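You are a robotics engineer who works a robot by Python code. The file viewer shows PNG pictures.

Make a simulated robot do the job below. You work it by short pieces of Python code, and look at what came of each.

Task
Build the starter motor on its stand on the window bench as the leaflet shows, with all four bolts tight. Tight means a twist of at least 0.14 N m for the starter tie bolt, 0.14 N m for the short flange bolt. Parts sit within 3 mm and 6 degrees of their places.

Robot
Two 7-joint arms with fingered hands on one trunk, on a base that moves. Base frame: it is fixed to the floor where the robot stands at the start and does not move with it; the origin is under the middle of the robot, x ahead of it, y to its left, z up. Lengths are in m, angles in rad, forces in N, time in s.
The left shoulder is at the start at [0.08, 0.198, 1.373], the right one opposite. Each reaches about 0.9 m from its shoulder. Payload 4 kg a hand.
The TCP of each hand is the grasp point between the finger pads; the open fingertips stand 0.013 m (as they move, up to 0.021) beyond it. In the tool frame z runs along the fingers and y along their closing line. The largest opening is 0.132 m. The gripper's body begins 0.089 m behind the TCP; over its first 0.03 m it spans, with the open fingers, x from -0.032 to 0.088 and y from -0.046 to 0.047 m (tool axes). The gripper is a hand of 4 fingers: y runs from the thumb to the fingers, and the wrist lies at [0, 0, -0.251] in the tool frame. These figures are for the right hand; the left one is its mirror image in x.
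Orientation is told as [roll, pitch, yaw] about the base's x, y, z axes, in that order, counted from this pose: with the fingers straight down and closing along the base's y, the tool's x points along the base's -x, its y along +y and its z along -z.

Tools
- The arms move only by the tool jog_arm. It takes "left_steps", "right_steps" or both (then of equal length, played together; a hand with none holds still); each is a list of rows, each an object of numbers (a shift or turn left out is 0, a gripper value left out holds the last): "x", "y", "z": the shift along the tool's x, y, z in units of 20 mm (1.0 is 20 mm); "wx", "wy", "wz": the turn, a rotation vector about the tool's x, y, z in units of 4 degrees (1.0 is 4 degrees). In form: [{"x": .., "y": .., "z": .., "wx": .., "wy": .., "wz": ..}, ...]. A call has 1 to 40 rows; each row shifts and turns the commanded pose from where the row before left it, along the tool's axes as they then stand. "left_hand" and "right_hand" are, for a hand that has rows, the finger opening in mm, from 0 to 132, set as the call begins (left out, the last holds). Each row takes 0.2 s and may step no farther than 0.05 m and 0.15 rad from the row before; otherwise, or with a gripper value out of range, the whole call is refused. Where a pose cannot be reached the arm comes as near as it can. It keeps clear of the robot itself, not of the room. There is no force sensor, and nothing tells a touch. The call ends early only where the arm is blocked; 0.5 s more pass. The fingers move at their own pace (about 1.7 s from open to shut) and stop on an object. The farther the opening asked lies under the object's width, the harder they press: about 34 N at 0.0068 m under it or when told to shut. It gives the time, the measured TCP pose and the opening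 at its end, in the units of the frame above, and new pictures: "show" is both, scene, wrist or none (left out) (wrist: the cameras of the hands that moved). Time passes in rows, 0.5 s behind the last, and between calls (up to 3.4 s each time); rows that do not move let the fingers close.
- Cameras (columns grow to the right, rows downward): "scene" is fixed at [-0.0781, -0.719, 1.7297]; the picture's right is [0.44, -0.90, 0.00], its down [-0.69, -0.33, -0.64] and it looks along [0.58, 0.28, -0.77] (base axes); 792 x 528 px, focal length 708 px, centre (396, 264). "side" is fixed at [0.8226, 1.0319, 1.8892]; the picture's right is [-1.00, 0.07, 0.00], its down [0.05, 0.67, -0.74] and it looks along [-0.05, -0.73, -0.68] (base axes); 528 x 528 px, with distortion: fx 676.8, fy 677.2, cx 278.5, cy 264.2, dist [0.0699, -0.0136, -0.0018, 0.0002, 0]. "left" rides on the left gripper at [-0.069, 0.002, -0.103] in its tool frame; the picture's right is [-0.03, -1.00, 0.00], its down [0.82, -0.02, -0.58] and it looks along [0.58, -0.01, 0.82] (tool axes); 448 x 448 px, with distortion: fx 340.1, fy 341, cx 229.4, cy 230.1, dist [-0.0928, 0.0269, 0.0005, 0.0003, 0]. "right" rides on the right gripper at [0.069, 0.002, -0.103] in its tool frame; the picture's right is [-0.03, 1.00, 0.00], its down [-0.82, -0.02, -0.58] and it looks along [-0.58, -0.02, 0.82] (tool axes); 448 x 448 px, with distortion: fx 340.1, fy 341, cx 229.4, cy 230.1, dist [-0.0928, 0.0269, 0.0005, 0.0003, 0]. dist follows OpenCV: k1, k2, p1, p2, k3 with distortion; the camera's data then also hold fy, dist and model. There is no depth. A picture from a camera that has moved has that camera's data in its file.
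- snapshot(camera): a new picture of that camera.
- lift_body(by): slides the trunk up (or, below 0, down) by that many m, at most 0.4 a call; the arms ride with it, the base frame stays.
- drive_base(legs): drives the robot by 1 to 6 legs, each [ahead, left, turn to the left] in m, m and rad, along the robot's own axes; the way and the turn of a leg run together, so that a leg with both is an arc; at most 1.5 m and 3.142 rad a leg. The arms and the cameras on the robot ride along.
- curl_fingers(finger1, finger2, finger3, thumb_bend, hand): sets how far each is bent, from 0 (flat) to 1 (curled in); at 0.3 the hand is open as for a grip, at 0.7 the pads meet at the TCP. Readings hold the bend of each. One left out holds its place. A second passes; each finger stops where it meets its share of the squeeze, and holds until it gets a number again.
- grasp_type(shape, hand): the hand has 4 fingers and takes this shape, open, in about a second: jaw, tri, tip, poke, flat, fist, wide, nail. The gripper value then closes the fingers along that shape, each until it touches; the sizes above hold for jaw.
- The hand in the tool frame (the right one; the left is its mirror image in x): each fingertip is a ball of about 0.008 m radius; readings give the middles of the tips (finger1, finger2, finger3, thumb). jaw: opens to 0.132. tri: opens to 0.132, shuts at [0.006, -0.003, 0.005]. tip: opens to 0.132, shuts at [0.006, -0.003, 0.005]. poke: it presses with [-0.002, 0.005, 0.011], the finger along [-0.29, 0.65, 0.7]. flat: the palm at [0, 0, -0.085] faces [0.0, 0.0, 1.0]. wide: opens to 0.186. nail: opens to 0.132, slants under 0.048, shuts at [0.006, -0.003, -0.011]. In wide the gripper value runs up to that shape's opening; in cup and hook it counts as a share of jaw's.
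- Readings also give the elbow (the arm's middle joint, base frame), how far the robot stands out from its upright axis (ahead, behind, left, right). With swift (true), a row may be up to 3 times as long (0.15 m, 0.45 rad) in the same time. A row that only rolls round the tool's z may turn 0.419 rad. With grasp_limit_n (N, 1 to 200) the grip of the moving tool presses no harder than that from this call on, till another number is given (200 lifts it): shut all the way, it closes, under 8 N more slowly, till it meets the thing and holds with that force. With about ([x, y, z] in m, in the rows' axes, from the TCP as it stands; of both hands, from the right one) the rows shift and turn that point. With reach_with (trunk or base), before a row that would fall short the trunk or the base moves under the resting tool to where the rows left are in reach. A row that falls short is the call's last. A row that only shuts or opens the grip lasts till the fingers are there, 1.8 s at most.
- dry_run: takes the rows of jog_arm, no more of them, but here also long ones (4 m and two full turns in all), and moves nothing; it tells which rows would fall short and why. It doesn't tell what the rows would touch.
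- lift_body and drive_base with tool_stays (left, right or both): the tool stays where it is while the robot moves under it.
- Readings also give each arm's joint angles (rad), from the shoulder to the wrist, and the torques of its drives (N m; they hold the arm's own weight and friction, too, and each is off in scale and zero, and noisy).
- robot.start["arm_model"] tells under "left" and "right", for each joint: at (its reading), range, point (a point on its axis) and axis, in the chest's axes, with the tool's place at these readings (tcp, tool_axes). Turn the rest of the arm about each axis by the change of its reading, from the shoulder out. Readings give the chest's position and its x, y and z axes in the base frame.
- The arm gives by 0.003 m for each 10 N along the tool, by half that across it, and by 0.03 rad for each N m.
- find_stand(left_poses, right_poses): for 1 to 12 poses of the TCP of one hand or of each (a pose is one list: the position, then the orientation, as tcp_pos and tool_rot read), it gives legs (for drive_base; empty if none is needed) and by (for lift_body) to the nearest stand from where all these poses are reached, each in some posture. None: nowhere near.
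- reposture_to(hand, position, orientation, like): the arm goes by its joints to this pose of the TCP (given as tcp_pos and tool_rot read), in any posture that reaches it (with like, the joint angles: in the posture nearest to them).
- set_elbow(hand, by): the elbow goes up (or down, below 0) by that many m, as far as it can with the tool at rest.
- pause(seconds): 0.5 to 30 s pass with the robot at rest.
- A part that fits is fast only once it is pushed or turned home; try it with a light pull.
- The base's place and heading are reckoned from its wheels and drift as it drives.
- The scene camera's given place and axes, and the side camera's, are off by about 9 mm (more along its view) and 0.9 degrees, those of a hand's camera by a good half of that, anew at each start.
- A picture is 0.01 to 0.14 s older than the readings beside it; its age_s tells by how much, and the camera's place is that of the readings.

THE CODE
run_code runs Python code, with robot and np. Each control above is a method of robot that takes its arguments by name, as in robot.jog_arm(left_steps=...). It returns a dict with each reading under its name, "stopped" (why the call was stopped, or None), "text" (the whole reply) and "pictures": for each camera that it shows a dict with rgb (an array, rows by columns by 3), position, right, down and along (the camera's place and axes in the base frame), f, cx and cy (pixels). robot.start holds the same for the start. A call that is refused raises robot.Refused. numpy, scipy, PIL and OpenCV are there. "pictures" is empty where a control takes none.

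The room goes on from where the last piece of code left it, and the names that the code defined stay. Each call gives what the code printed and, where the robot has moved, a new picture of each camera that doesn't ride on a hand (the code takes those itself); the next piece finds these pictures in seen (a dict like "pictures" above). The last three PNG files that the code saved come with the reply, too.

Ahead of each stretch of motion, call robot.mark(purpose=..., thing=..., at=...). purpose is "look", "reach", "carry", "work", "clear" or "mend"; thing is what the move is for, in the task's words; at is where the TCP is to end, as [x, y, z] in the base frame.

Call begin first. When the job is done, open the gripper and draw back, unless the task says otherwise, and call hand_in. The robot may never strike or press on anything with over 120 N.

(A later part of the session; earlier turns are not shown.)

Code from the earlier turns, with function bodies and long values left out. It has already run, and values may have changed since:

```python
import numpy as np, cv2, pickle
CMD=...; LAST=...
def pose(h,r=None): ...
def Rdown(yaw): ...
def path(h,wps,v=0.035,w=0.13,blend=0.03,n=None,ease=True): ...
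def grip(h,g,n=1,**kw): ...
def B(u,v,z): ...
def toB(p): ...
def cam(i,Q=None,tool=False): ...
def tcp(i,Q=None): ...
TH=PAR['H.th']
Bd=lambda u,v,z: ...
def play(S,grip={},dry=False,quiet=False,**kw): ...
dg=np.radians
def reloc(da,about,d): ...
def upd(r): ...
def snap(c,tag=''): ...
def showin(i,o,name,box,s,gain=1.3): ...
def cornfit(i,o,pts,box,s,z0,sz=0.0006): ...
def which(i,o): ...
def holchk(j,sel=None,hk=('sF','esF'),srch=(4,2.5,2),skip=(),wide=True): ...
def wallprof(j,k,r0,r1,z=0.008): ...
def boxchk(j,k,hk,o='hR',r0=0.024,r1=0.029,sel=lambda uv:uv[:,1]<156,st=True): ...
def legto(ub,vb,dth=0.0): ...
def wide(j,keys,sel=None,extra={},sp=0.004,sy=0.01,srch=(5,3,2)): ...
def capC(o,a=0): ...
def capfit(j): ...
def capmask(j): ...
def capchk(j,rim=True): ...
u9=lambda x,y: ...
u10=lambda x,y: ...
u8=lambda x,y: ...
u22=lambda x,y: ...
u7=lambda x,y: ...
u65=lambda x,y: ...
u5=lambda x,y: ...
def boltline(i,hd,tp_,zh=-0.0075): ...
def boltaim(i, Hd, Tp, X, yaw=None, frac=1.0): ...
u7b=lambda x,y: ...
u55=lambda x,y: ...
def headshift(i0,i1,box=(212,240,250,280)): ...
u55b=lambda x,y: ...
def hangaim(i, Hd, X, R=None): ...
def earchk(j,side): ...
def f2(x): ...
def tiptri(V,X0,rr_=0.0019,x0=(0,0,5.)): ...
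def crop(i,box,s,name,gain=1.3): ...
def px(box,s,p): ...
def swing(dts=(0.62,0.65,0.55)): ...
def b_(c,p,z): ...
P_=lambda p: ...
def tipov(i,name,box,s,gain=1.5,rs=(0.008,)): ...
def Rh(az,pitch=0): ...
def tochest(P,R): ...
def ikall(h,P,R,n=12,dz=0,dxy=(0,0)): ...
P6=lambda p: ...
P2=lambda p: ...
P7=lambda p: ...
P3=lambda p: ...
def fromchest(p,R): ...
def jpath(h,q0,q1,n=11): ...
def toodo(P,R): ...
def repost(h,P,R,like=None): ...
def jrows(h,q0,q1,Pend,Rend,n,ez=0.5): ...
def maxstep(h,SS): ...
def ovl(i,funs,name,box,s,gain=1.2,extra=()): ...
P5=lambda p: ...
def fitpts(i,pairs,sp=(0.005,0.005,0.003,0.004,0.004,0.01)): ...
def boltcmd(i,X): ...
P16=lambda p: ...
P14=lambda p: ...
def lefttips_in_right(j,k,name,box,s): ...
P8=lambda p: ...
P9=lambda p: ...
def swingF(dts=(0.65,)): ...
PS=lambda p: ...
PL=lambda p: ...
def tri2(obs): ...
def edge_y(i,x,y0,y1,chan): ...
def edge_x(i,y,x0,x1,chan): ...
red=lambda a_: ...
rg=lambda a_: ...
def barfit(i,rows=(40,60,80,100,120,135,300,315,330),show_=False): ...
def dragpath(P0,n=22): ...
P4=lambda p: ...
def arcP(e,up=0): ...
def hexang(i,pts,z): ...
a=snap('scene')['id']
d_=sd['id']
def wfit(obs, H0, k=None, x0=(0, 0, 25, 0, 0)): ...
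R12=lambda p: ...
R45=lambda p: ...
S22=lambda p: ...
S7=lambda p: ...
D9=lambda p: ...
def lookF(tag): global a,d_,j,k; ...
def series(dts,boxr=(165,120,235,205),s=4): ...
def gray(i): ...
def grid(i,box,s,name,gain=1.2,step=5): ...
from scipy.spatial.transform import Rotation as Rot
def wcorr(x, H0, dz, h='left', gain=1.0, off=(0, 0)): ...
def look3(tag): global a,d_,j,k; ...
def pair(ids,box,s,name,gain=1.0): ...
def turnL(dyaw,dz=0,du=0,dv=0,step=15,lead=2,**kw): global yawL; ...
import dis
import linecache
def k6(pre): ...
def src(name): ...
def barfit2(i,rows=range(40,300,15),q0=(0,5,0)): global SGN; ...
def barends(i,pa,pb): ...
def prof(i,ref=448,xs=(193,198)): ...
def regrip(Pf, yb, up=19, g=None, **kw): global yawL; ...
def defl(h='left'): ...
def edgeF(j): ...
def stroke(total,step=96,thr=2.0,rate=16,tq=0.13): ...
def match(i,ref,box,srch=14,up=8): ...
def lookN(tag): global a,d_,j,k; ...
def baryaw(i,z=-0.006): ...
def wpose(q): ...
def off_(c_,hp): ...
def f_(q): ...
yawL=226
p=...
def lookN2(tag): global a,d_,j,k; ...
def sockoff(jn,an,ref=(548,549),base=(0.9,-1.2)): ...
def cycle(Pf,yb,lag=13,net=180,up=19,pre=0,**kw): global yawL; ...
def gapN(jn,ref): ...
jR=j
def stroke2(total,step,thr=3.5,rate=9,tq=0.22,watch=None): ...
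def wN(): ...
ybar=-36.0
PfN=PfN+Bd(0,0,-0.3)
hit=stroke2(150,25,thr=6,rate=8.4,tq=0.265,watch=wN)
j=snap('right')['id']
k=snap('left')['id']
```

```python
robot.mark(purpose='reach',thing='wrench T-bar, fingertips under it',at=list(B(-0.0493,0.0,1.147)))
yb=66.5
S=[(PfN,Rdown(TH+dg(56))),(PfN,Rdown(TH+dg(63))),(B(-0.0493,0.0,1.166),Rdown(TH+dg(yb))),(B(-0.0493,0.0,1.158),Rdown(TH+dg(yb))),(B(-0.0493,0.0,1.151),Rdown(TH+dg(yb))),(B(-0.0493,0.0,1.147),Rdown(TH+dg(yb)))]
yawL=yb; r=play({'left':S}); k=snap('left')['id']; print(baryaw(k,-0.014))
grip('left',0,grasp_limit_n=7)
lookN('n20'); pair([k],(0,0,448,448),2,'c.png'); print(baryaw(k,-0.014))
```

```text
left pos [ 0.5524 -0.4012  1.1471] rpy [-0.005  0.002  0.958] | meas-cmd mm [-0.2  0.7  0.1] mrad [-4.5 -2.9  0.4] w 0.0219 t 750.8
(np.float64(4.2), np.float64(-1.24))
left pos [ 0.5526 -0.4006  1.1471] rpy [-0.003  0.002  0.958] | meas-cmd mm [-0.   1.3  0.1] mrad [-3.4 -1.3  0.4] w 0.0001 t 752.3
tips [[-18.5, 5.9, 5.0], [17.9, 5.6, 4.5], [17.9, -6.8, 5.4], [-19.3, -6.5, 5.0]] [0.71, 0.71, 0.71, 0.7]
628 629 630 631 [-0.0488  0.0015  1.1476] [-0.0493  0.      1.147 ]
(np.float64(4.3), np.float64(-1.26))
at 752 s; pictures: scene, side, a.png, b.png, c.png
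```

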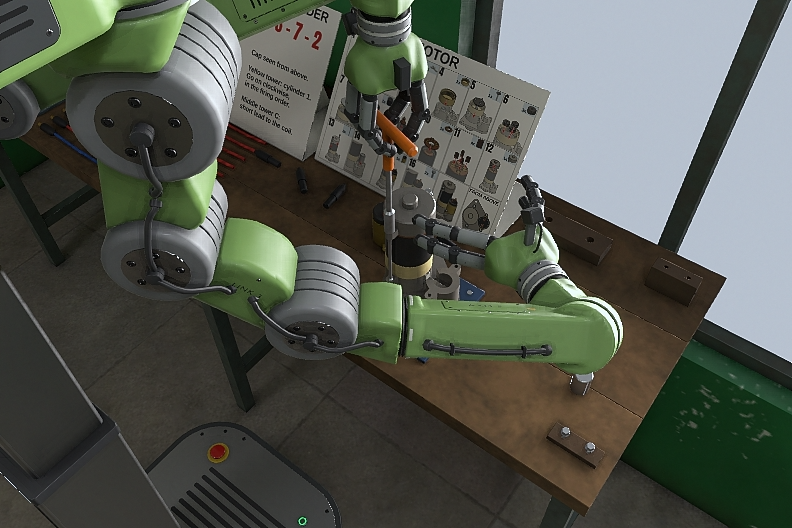

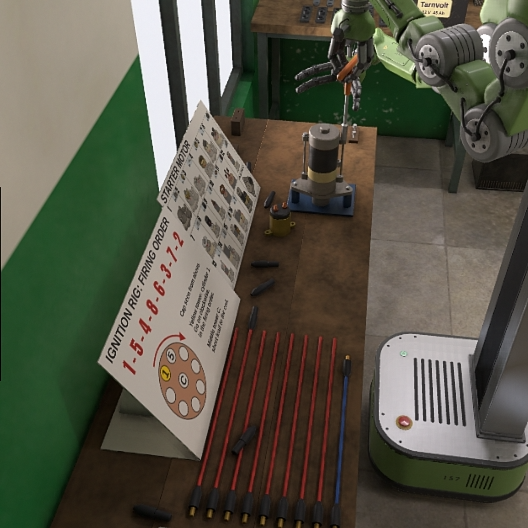

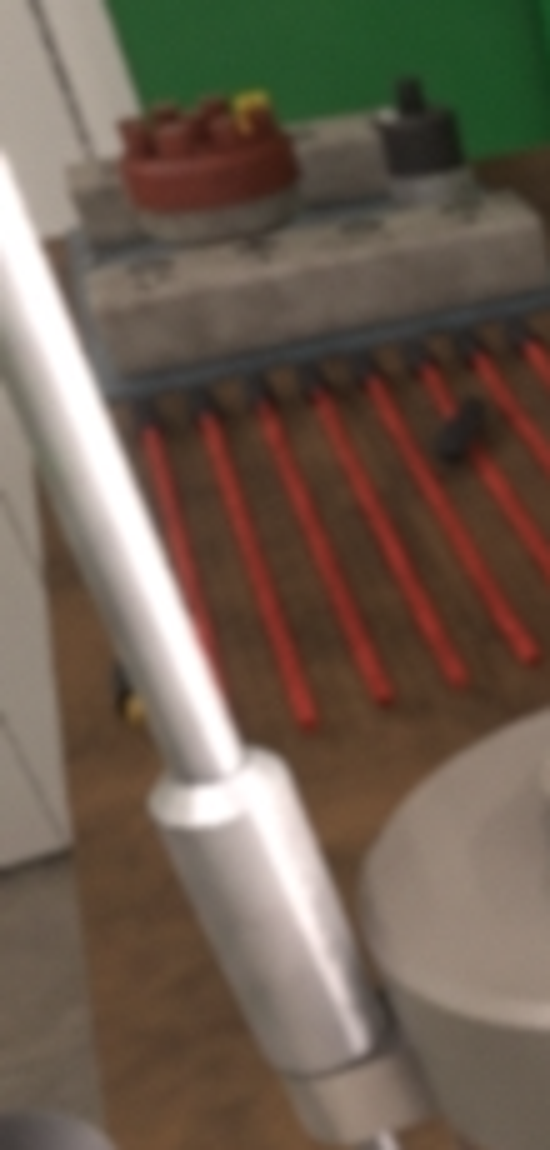

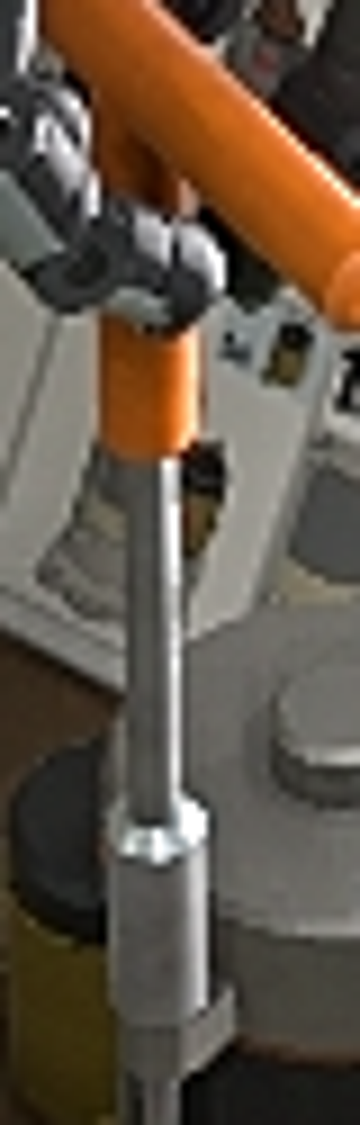

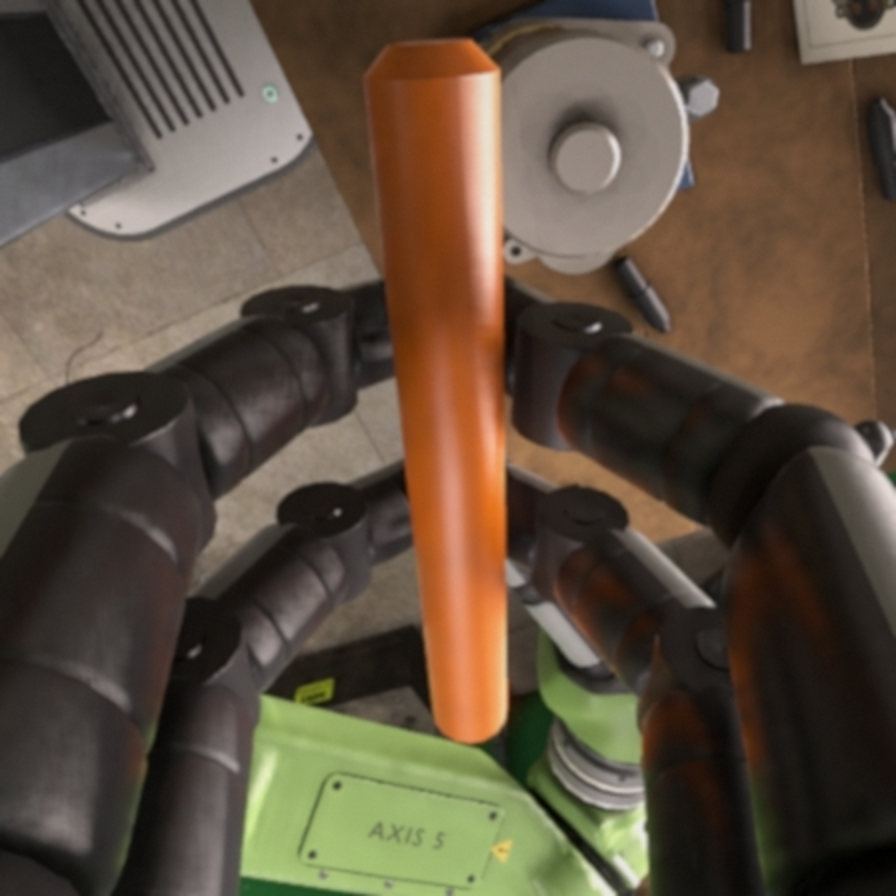

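```python
PF=B(0.0468,0.0008,1.175)
robot.mark(purpose='carry',thing='socket wrench to the far tie bolt',at=list(PF))
R0=Rdown(TH+dg(70.8))
S=[(B(-0.0493,0.0,z_),R0) for z_ in (1.150,1.1535,1.157,1.161,1.167,1.174)]
sv=list(CMD['left']); CMD['left']=[S[-1][0],R0]
S2=path('left',[(B(-0.0493,0.0,1.190),Rdown(TH+dg(85))),(B(0.0,0.0004,1.190),Rdown(TH+dg(159))),(B(0.0468,0.0008,1.190),Rdown(TH+dg(233))),(PF,Rdown(TH+dg(247.6)))],v=0.02,w=0.135,blend=0.008)
CMD['left']=sv; S+=S2; yawL=247.6
print(len(S),maxstep if 0 else max(Rot.from_matrix(S[i][1].T@S[i+1][1]).magnitude() for i in range(len(S)-1)))
r=play({'left':S})
upd(robot.pause(seconds=0.6)); p=snap('right'); upd(robot.pause(seconds=0.6))
look3('f0'); print(np.round(np.array(LAST['left_fingertips'])*1000,1).tolist(),baryaw(k,-0.009)); print(match(j,p['id'],(175,100,210,135),12))
```

```text
46 0.13727996504342785
Traceback (most recent call last):
  File "code443", line 9, in <module>
    r=play({'left':S})
  File "code71", line 4, in play
    r=_play(S,grip,dry,quiet,**kw)
Refused: the rows must be a list of 1 to 40 entries
at 752 s; pictures: none, as the robot has not moved
```

```python
def ramp(n,k=3):
    v=np.ones(n)
    for i in range(k): v[i]=v[n-1-i]=(i+1)/(k+1)
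    return np.cumsum(v)/v.sum()
def carry(P0,wps,y0,y1,n,blend=0.008):
    sv=list(CMD['left']); R_=Rdown(TH+dg(y0)); CMD['left']=[P0,R_]
    Ps=[p for p,_ in path('left',[(w,R_) for w in wps],n=n,blend=blend)]; CMD['left']=sv
    return [(p,Rdown(TH+dg(y0+(y1-y0)*f))) for p,f in zip(Ps,ramp(n))]
S=[(B(-0.0493,0.0,z_),R0) for z_ in (1.150,1.1535,1.157,1.161,1.167,1.174)]
S+=carry(S[-1][0],[B(-0.0493,0.0,1.190),B(0.0468,0.0008,1.190),PF],70.8,247.6,26)
print(len(S),max(Rot.from_matrix(S[i][1].T@S[i+1][1]).magnitude() for i in range(len(S)-1)))
r=play({'left':S})
upd(robot.pause(seconds=0.6)); p=snap('right'); upd(robot.pause(seconds=0.6))
look3('f0'); print(np.round(np.array(LAST['left_fingertips'])*1000,1).tolist(),baryaw(k,-0.009)); print(match(j,p['id'],(175,100,210,135),12))
```

```text
32 1.0661975089673514
Traceback (most recent call last):
  File "code444", line 12, in <module>
    r=play({'left':S})
  File "code71", line 4, in play
    r=_play(S,grip,dry,quiet,**kw)
Refused: row 7 steps farther than a row can; nothing moved
at 752 s; pictures: scene, side
```

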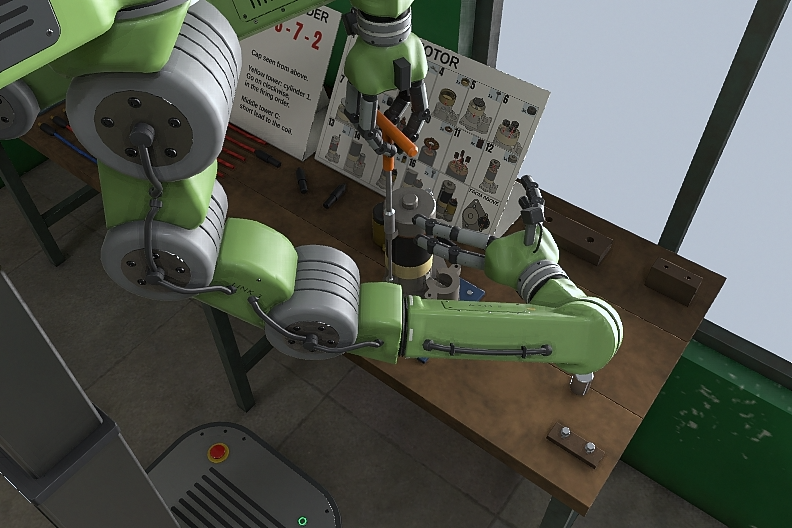

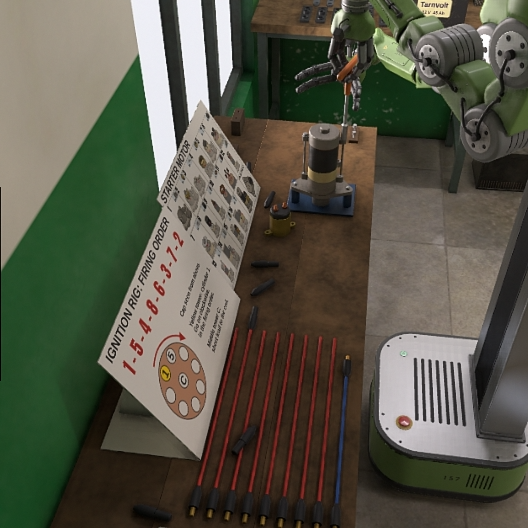

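```python
src('Rdown')
import re
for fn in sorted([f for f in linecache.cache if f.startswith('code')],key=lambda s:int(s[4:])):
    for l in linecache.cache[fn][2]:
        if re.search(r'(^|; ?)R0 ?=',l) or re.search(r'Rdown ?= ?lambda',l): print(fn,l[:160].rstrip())
used={}
for nm,f in list(globals().items()):
    if callable(f) and hasattr(f,'__code__') and f.__code__.co_filename.startswith('code') and int(f.__code__.co_filename[4:])<367:
        def gl(c):
            s={i.argval for i in dis.get_instructions(c) if i.opname=='LOAD_GLOBAL'}
            for x_ in c.co_consts:
                if hasattr(x_,'co_names'): s|=gl(x_)
            return s
        for g_ in gl(f.__code__): used.setdefault(g_,[]).append(nm)
mine=set()
import ast
for fn in linecache.cache:
    if fn.startswith('code') and int(fn[4:])>=367:
        try: T_=ast.parse(''.join(linecache.cache[fn][2]))
        except Exception: continue
        def walk(n):
            if isinstance(n,ast.FunctionDef): mine.add(n.name); return
            if isinstance(n,(ast.ListComp,ast.Lambda,ast.SetComp,ast.DictComp,ast.GeneratorExp)): return
            if isinstance(n,ast.Name) and isinstance(n.ctx,ast.Store): mine.add(n.id)
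            for ch in ast.iter_child_nodes(n): walk(ch)
        walk(T_)
for nm in sorted(mine&set(used)): print(nm,used[nm][:8])
print(sorted(n_ for n_ in used if len(n_)<=3))
```

```text
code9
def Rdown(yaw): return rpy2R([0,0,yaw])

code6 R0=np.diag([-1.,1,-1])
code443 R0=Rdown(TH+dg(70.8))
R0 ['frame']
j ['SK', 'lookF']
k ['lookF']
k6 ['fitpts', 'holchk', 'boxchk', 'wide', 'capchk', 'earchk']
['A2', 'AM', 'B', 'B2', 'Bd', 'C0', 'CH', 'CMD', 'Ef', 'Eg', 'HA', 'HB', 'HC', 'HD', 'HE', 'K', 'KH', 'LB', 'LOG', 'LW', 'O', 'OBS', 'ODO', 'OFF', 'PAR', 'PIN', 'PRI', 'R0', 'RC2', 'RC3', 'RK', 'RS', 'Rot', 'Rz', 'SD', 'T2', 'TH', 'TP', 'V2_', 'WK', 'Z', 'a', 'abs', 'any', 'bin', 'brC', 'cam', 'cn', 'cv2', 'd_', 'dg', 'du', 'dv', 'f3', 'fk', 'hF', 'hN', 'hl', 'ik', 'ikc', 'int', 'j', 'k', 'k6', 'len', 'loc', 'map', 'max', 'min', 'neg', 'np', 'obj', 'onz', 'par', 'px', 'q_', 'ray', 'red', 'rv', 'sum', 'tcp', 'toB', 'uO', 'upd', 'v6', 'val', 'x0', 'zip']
at 752 s; pictures: none, as the robot has not moved
```

```python
R0=np.diag([-1.,1,-1])
Ra=Rdown(TH+dg(70.8)); print(np.degrees(Rot.from_matrix(Ra.T@CMD['left'][1]).magnitude()),np.degrees(Rot.from_matrix(pose('left')[1].T@CMD['left'][1]).magnitude()))
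S=[(B(-0.0493,0.0,z_),Ra) for z_ in (1.150,1.1535,1.157,1.161,1.167,1.174)]
S+=carry(S[-1][0],[B(-0.0493,0.0,1.190),B(0.0468,0.0008,1.190),PF],70.8,247.6,26)
mx=max(Rot.from_matrix(S[i][1].T@S[i+1][1]).magnitude() for i in range(len(S)-1)); print(len(S),mx); assert mx<0.15
r=play({'left':S})
upd(robot.pause(seconds=0.6)); p=snap('right'); upd(robot.pause(seconds=0.6))
look3('f0'); print(np.round(np.array(LAST['left_fingertips'])*1000,1).tolist(),baryaw(k,-0.009)); print(match(j,p['id'],(175,100,210,135),12))
```

```text
4.300000000000008 0.20782079596244266
32 0.13416270076199985
left pos [ 0.6476 -0.4184  1.1769] rpy [ 0.006  0.    -2.162] | meas-cmd mm [0.7 2.1 1.9] mrad [-3.4 -5.   2.8] w 0.0001 t 759.1
633 634 635 636 [0.0477 0.0027 1.1766] [0.0468 0.0008 1.175 ]
[[-18.5, 5.9, 5.0], [18.1, 3.4, 4.5], [17.6, -5.9, 5.2], [-19.2, -4.9, 4.4]] (np.float64(3.7), np.float64(1.01))
(-0.25, 0.125, 1.0)
at 760 s; pictures: scene, side, a.png, b.png, c.png
```

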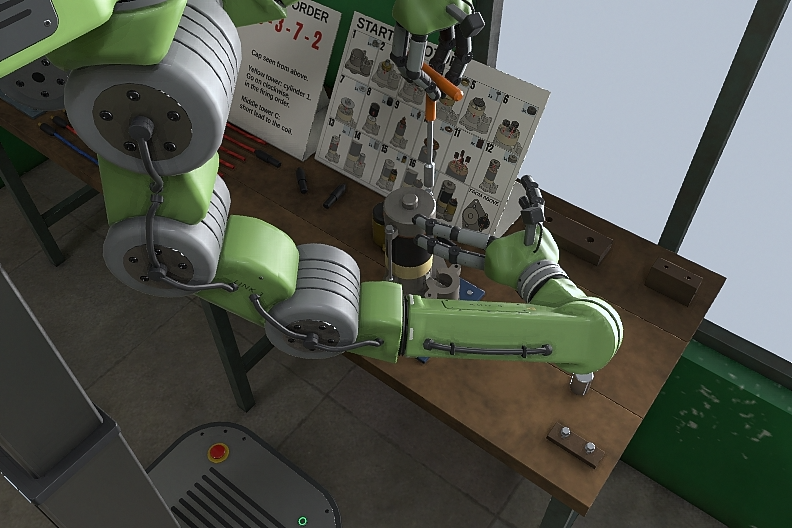

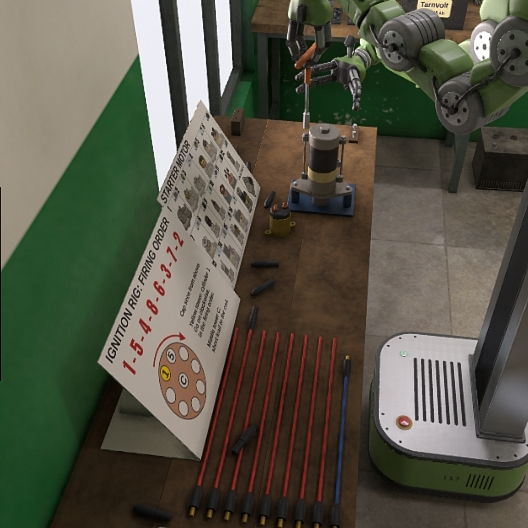

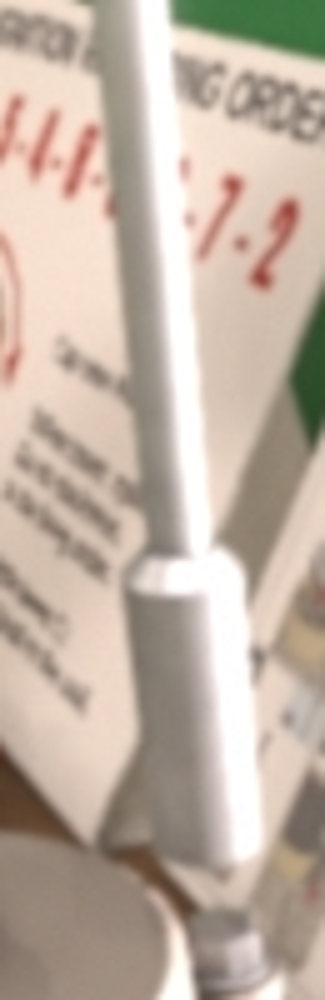

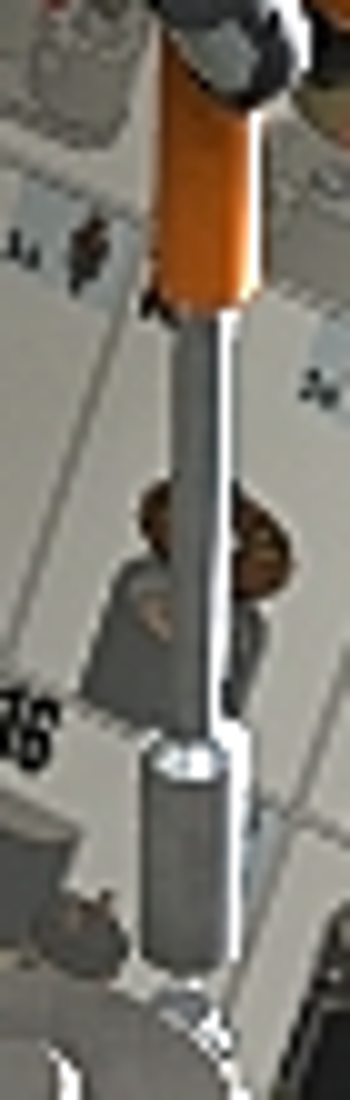

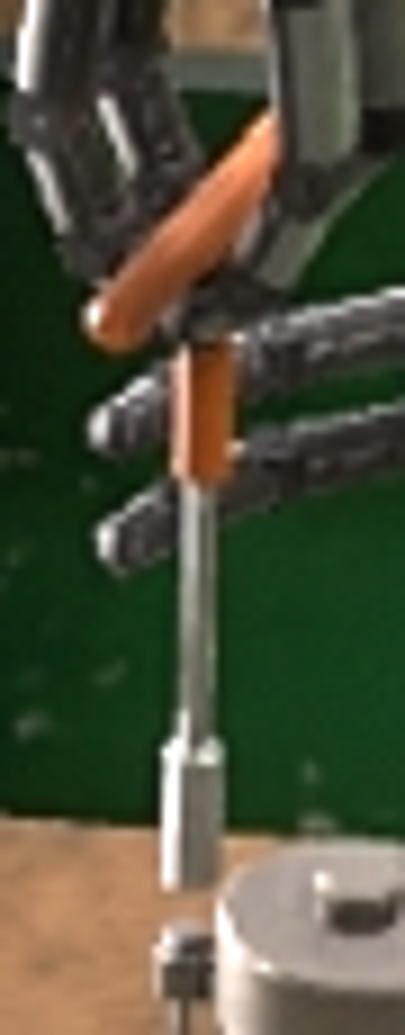

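```python
HF=B(0.0478,0.0015,0.9816)
obs=[(cam(j),(194.9,184.3),[(0.0,(191.4,167.8),True),(0.035,(187.6,122),False),(0.11,(176.8,5),False)],1.0),
(cam(a),(428.7,191.2),[(0.0,(429.0,183.2),True),(0.025,(429.25,172),False),(0.13,(430.95,116),False)],0.7),
(cam(d_),(305.0,134.8),[(0.003,(306.1,127),False),(0.035,(306.4,116.7),False),(0.13,(307.5,79),False)],0.7)]
x=wfit(obs,HF); jF0,aF0=j,a
```

```text
socket rel head [-1.53 -0.78 15.11] lean(u,v) deg [0.3  0.19] sd [0.37 0.76 0.54 0.28 0.55] res [ 0.28 -0.31  0.22  0.04 -0.15  1.03  0.02 -0.15  0.15  0.17  0.23]
at 760 s; pictures: none, as the robot has not moved
```

```python
yawL=244; Ra=Rdown(TH+dg(yawL)); P0=CMD['left'][0].copy()
robot.mark(purpose='work',thing='seat the socket on the far tie bolt',at=list(P0+Bd(2,0.8,-20)))
r=play({'left':[(P0+Bd(1.2,0.5,-1),Rdown(TH+dg(246))),(P0+Bd(2.0,0.8,-3),Ra),(P0+Bd(2.0,0.8,-7),Ra),(P0+Bd(2.0,0.8,-11),Ra),(P0+Bd(2.0,0.8,-13),Ra)]})
def lookF2(tag):
    global k,j,a,d_
    k=snap('left',tag)['id']; j=snap('right',tag)['id']; a=snap('scene',tag)['id']; d_=snap('side',tag)['id']
    pair([jF0,j],(176,160,216,205),18,'a.png'); pair([aF0,a,502],(419,168,441,200),24,'b.png',1.4)
    print(k,j,a,d_,toB(tcp(k)[0]),toB(CMD['left'][0]),'right',match(j,jF0,(176,108,200,126),22),'ear',match(j,jF0,(188,200,210,212),4),'scene',match(a,aF0,(423,161,437,174),12),'vs seated',match(a,502,(422,172,436,185),12))
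lookF2('f1')
```

```text
left pos [ 0.6485 -0.4192  1.1638] rpy [ 0.004 -0.001 -2.227] | meas-cmd mm [-0.5  0.8  1.8] mrad [-3.2 -2.6  0.6] w 0.0001 t 761.8
637 638 639 640 [0.0495 0.0033 1.1633] [0.0488 0.0016 1.162 ] right (9.625, 20.875, 0.97) ear (0.125, 0.125, 1.0) scene (4.5, 7.125, 0.87) vs seated (5.0, -3.125, 0.91)
at 762 s; pictures: scene, side, a.png, b.png
```

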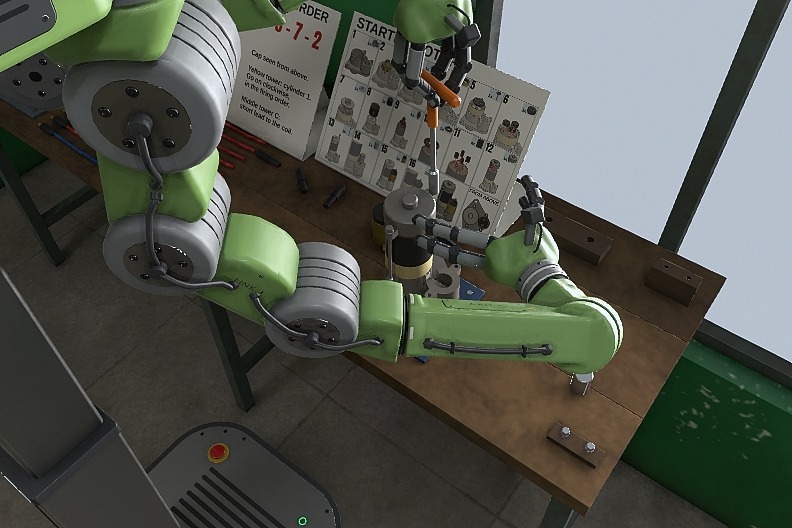

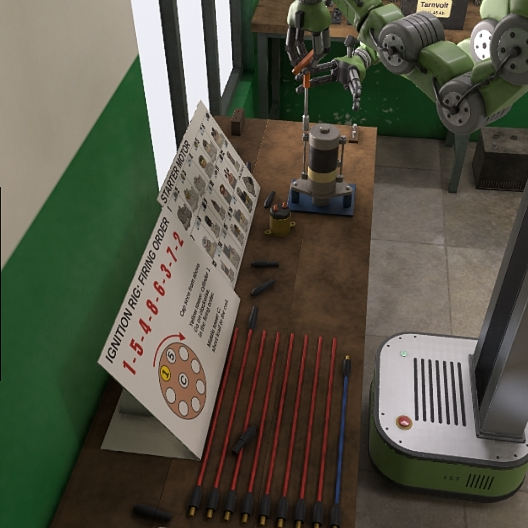

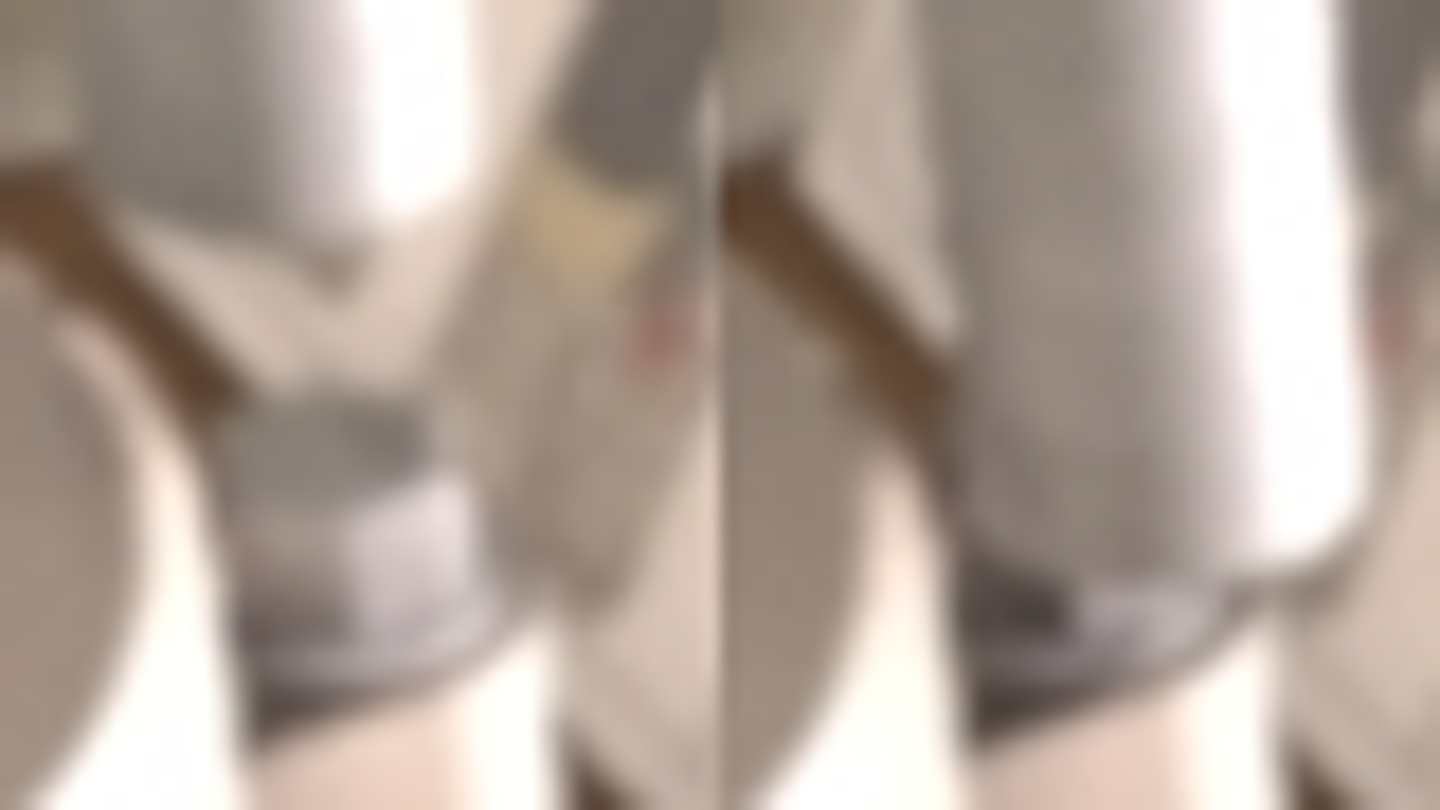

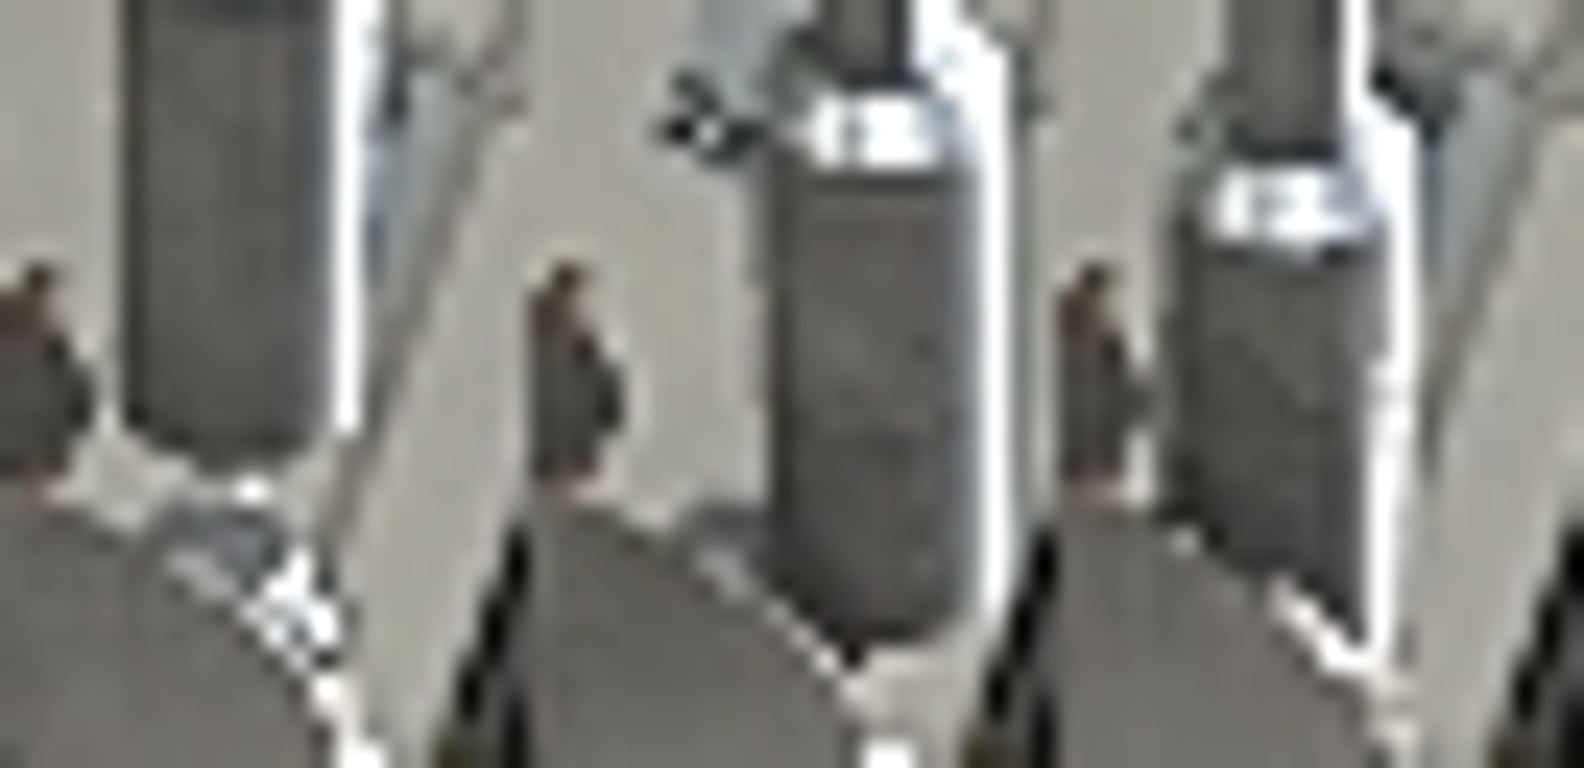

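```python
print(np.round(np.array(LAST['left_fingertips'])*1000,1).tolist(),baryaw(k,-0.009)); jF1,aF1=j,a
for dt in (0.5,0.7,0.9):
    upd(robot.pause(seconds=dt)); jn=snap('right')['id']; an=snap('scene')['id']; print(LAST['t'],match(jn,jF1,(186,129,210,147),14),match(an,aF1,(428,168,441,181),10),np.round(np.array(LAST['left_fingertips'])[:,1]*1000,1))
pair([633,k],(0,0,448,448),2,'c.png')
```

```text
[[-17.8, 4.7, 5.0], [18.0, 5.8, 5.3], [17.6, -5.9, 5.2], [-19.2, -3.9, 4.8]] (np.float64(3.6), np.float64(1.44))
762.3 (0.0, 0.125, 1.0) (0.0, 0.0, 0.99) [ 4.7  5.8 -5.9 -3.9]
763.0 (0.0, 0.125, 1.0) (0.0, 0.0, 0.98) [ 4.7  5.8 -5.9 -3.9]
763.9 (0.0, 0.125, 1.0) (-0.125, 0.0, 0.98) [ 4.7  5.8 -5.9 -3.9]
at 764 s; pictures: scene, side, c.png
```

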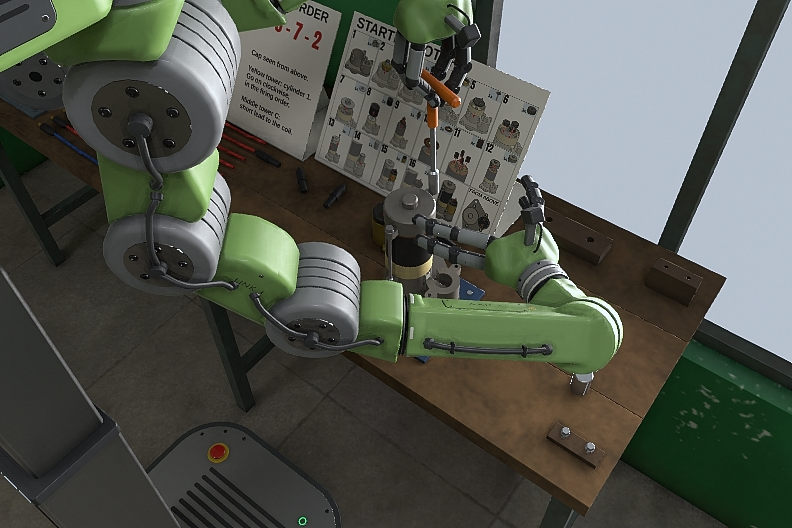

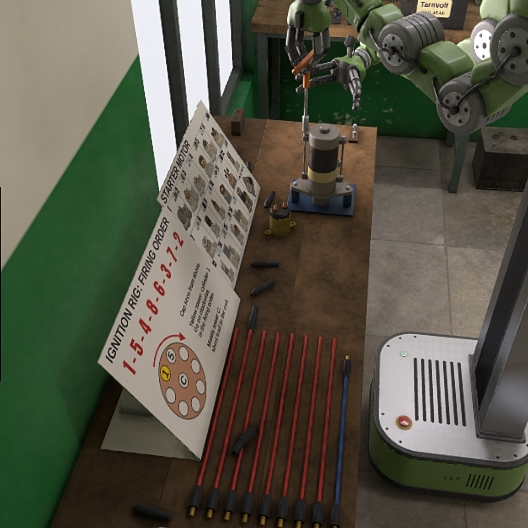

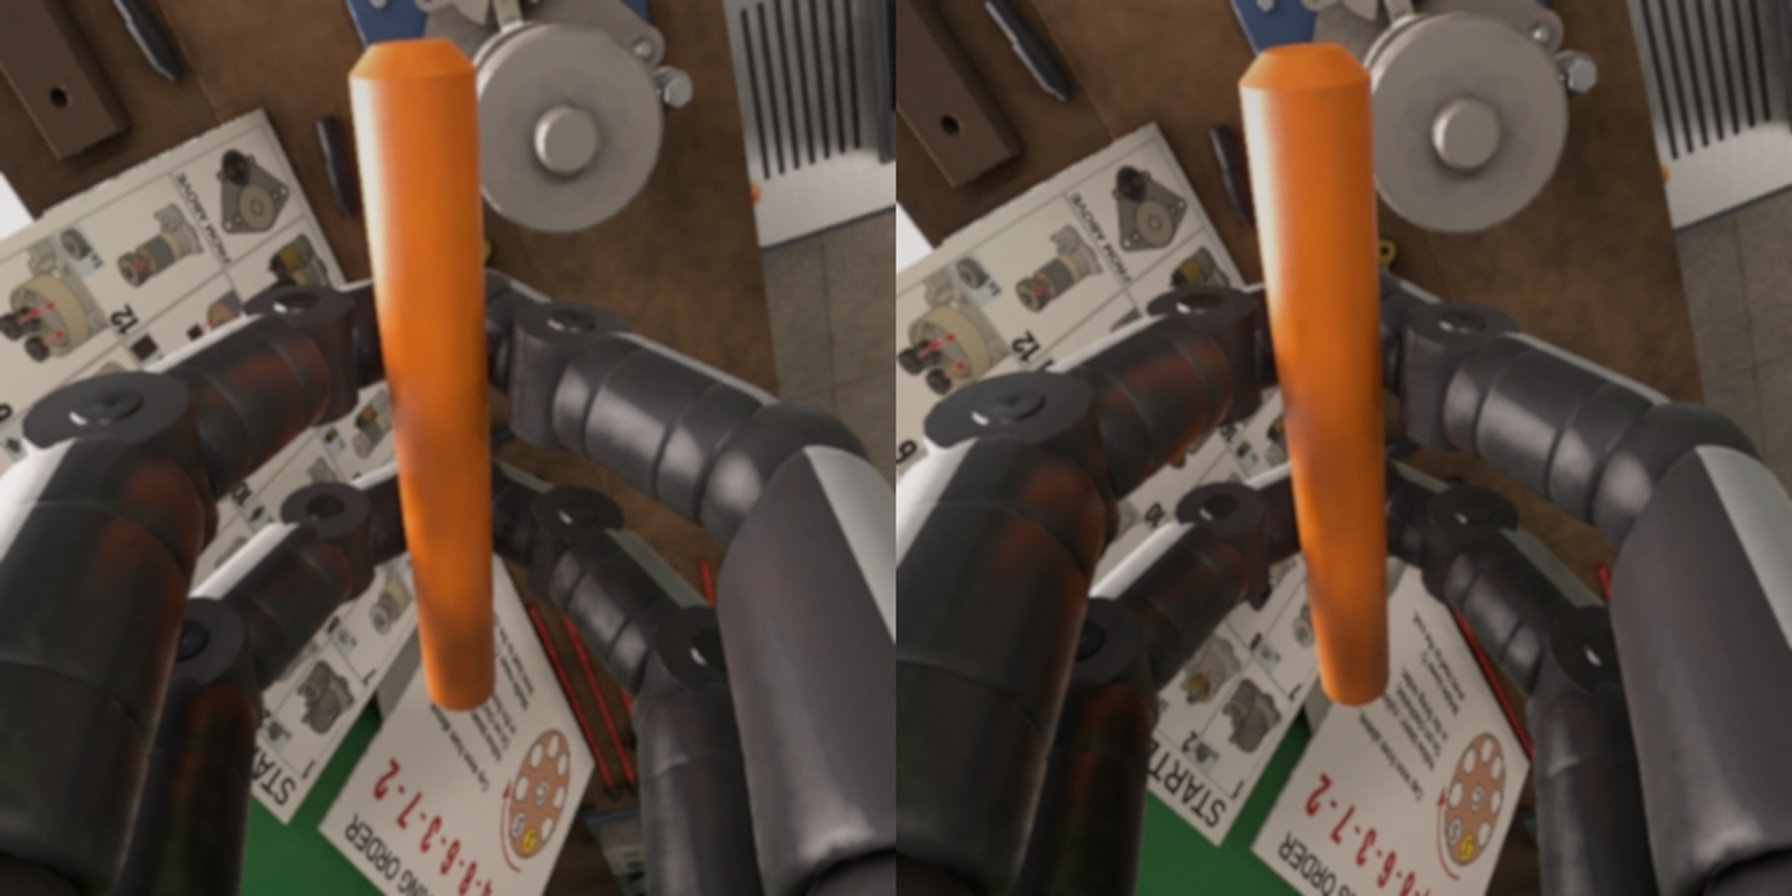

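```python
P0=CMD['left'][0].copy()
r=play({'left':[(P0+Bd(-0.2,2,0.4),Ra),(P0+Bd(-0.5,5.5,0.4),Ra),(P0+Bd(-0.8,7.8,0.2),Ra)]})
lookF2('f2'); print(np.round(np.array(LAST['left_fingertips'])[:,1]*1000,1))
```

```text
left pos [ 0.6503 -0.4104  1.163 ] rpy [ 0.004 -0.001 -2.225] | meas-cmd mm [0.4 1.8 0.8] mrad [-3.2 -2.6  2.6] w 0.0001 t 764.7
647 648 649 650 [0.0496 0.0113 1.1633] [0.048  0.0094 1.1622] right (4.0, 17.375, 0.94) ear (0.25, 0.125, 1.0) scene (-0.625, 5.125, 0.86) vs seated (-0.125, -5.125, 0.91)
[ 4.7  5.8 -5.9 -3.9]
at 765 s; pictures: scene, side, a.png, b.png
```

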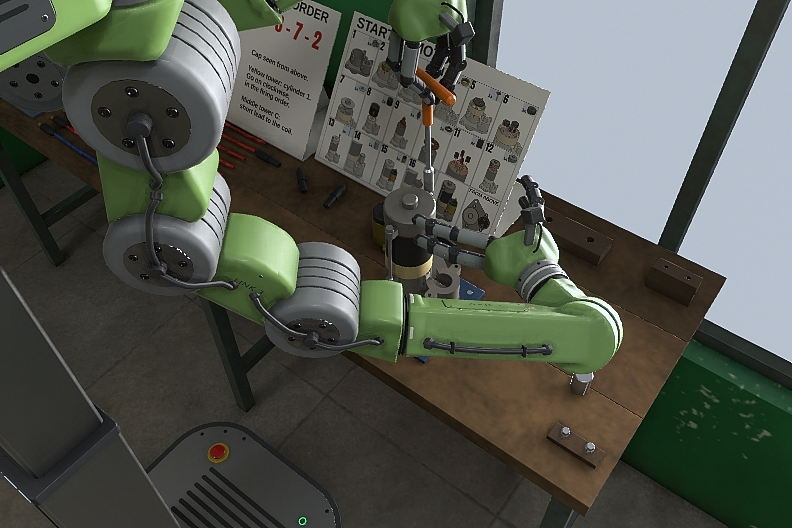

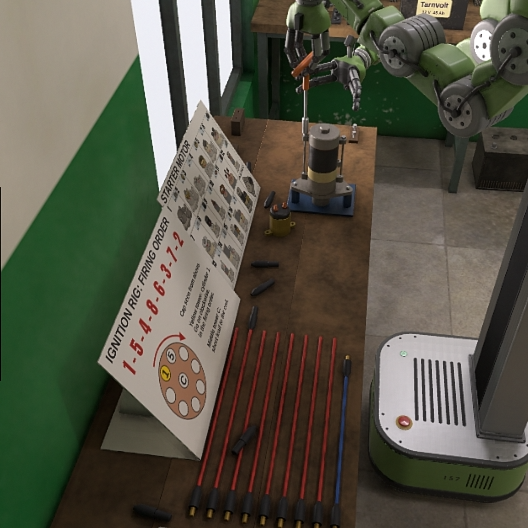

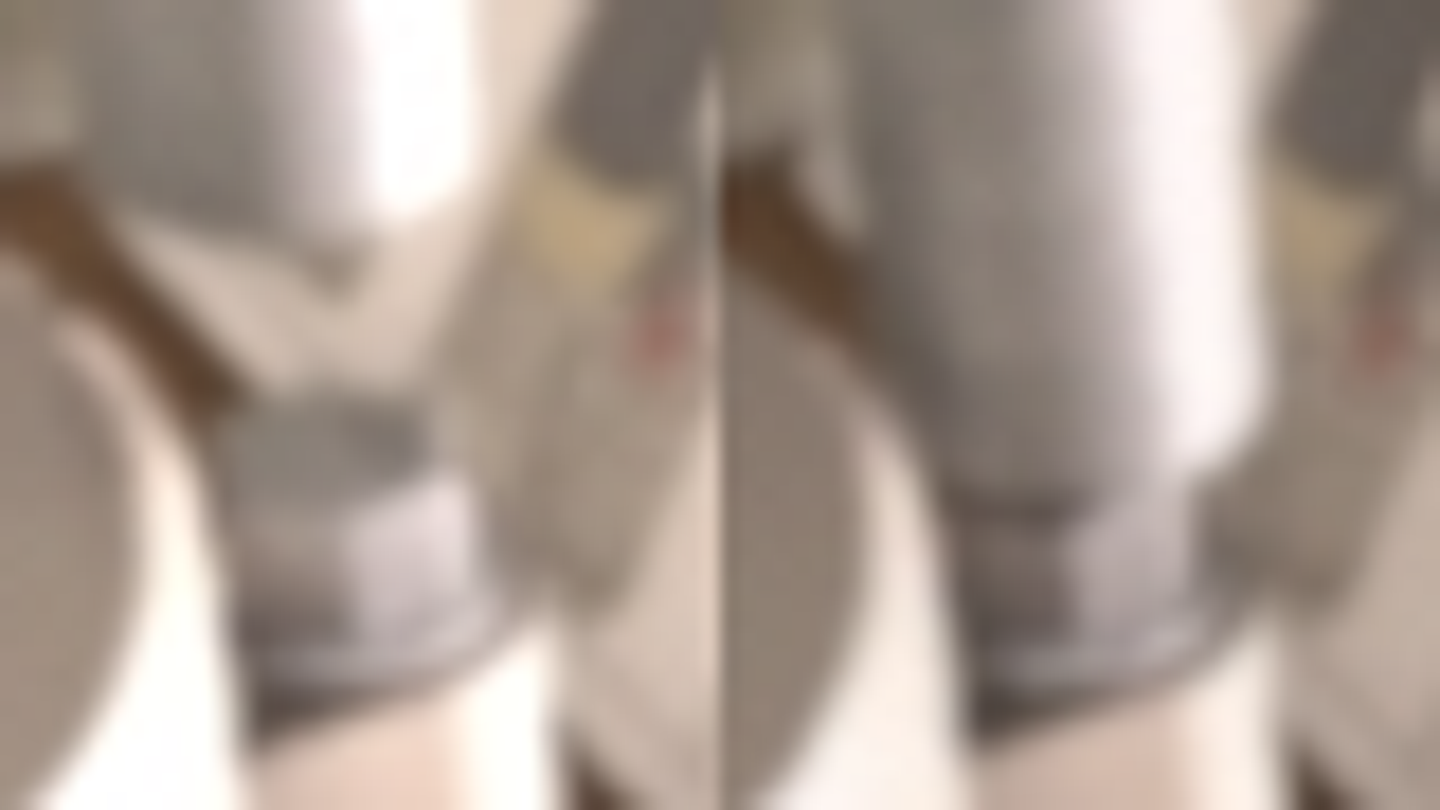

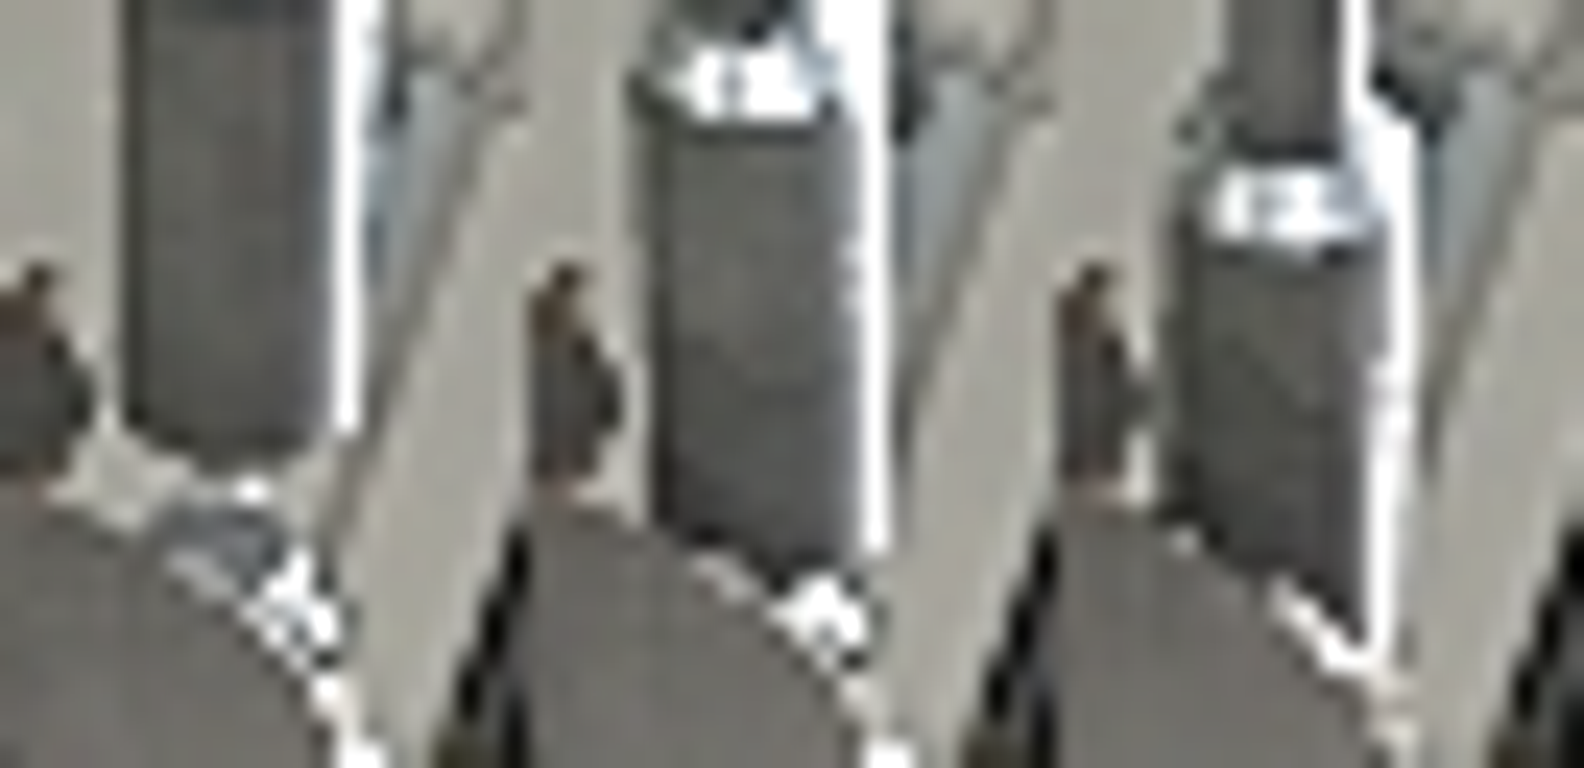

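```python
P0=CMD['left'][0].copy()
r=play({'left':[(P0+Bd(0,0.6,-0.6),Ra),(P0+Bd(0,0.6,-2.5),Ra),(P0+Bd(0,0.6,-5),Ra),(P0+Bd(0,0.6,-7.5),Ra)]})
jF2=j
lookF2('f3'); print(np.round(np.array(LAST['left_fingertips'])[:,1]*1000,1),match(j,jF2,(180,125,204,143),16),baryaw(k,-0.011))
```

```text
left pos [ 0.6512 -0.4096  1.1552] rpy [ 0.002 -0.001 -2.227] | meas-cmd mm [1.3 2.1 0.5] mrad [-2.  -1.   0.6] w 0.0001 t 765.8
651 652 653 654 [0.05   0.0124 1.155 ] [0.048  0.01   1.1547] right (-3.25, -22.0, 0.59) ear (-0.25, -0.125, 1.0) scene (-1.5, 8.5, 0.83) vs seated (-1.0, -1.875, 0.92)
[ 4.7  3.5 -4.4 -3.9] (-1.125, 9.25, 0.96) (np.float64(3.9), np.float64(1.16))
at 766 s; pictures: scene, side, a.png, b.png
```

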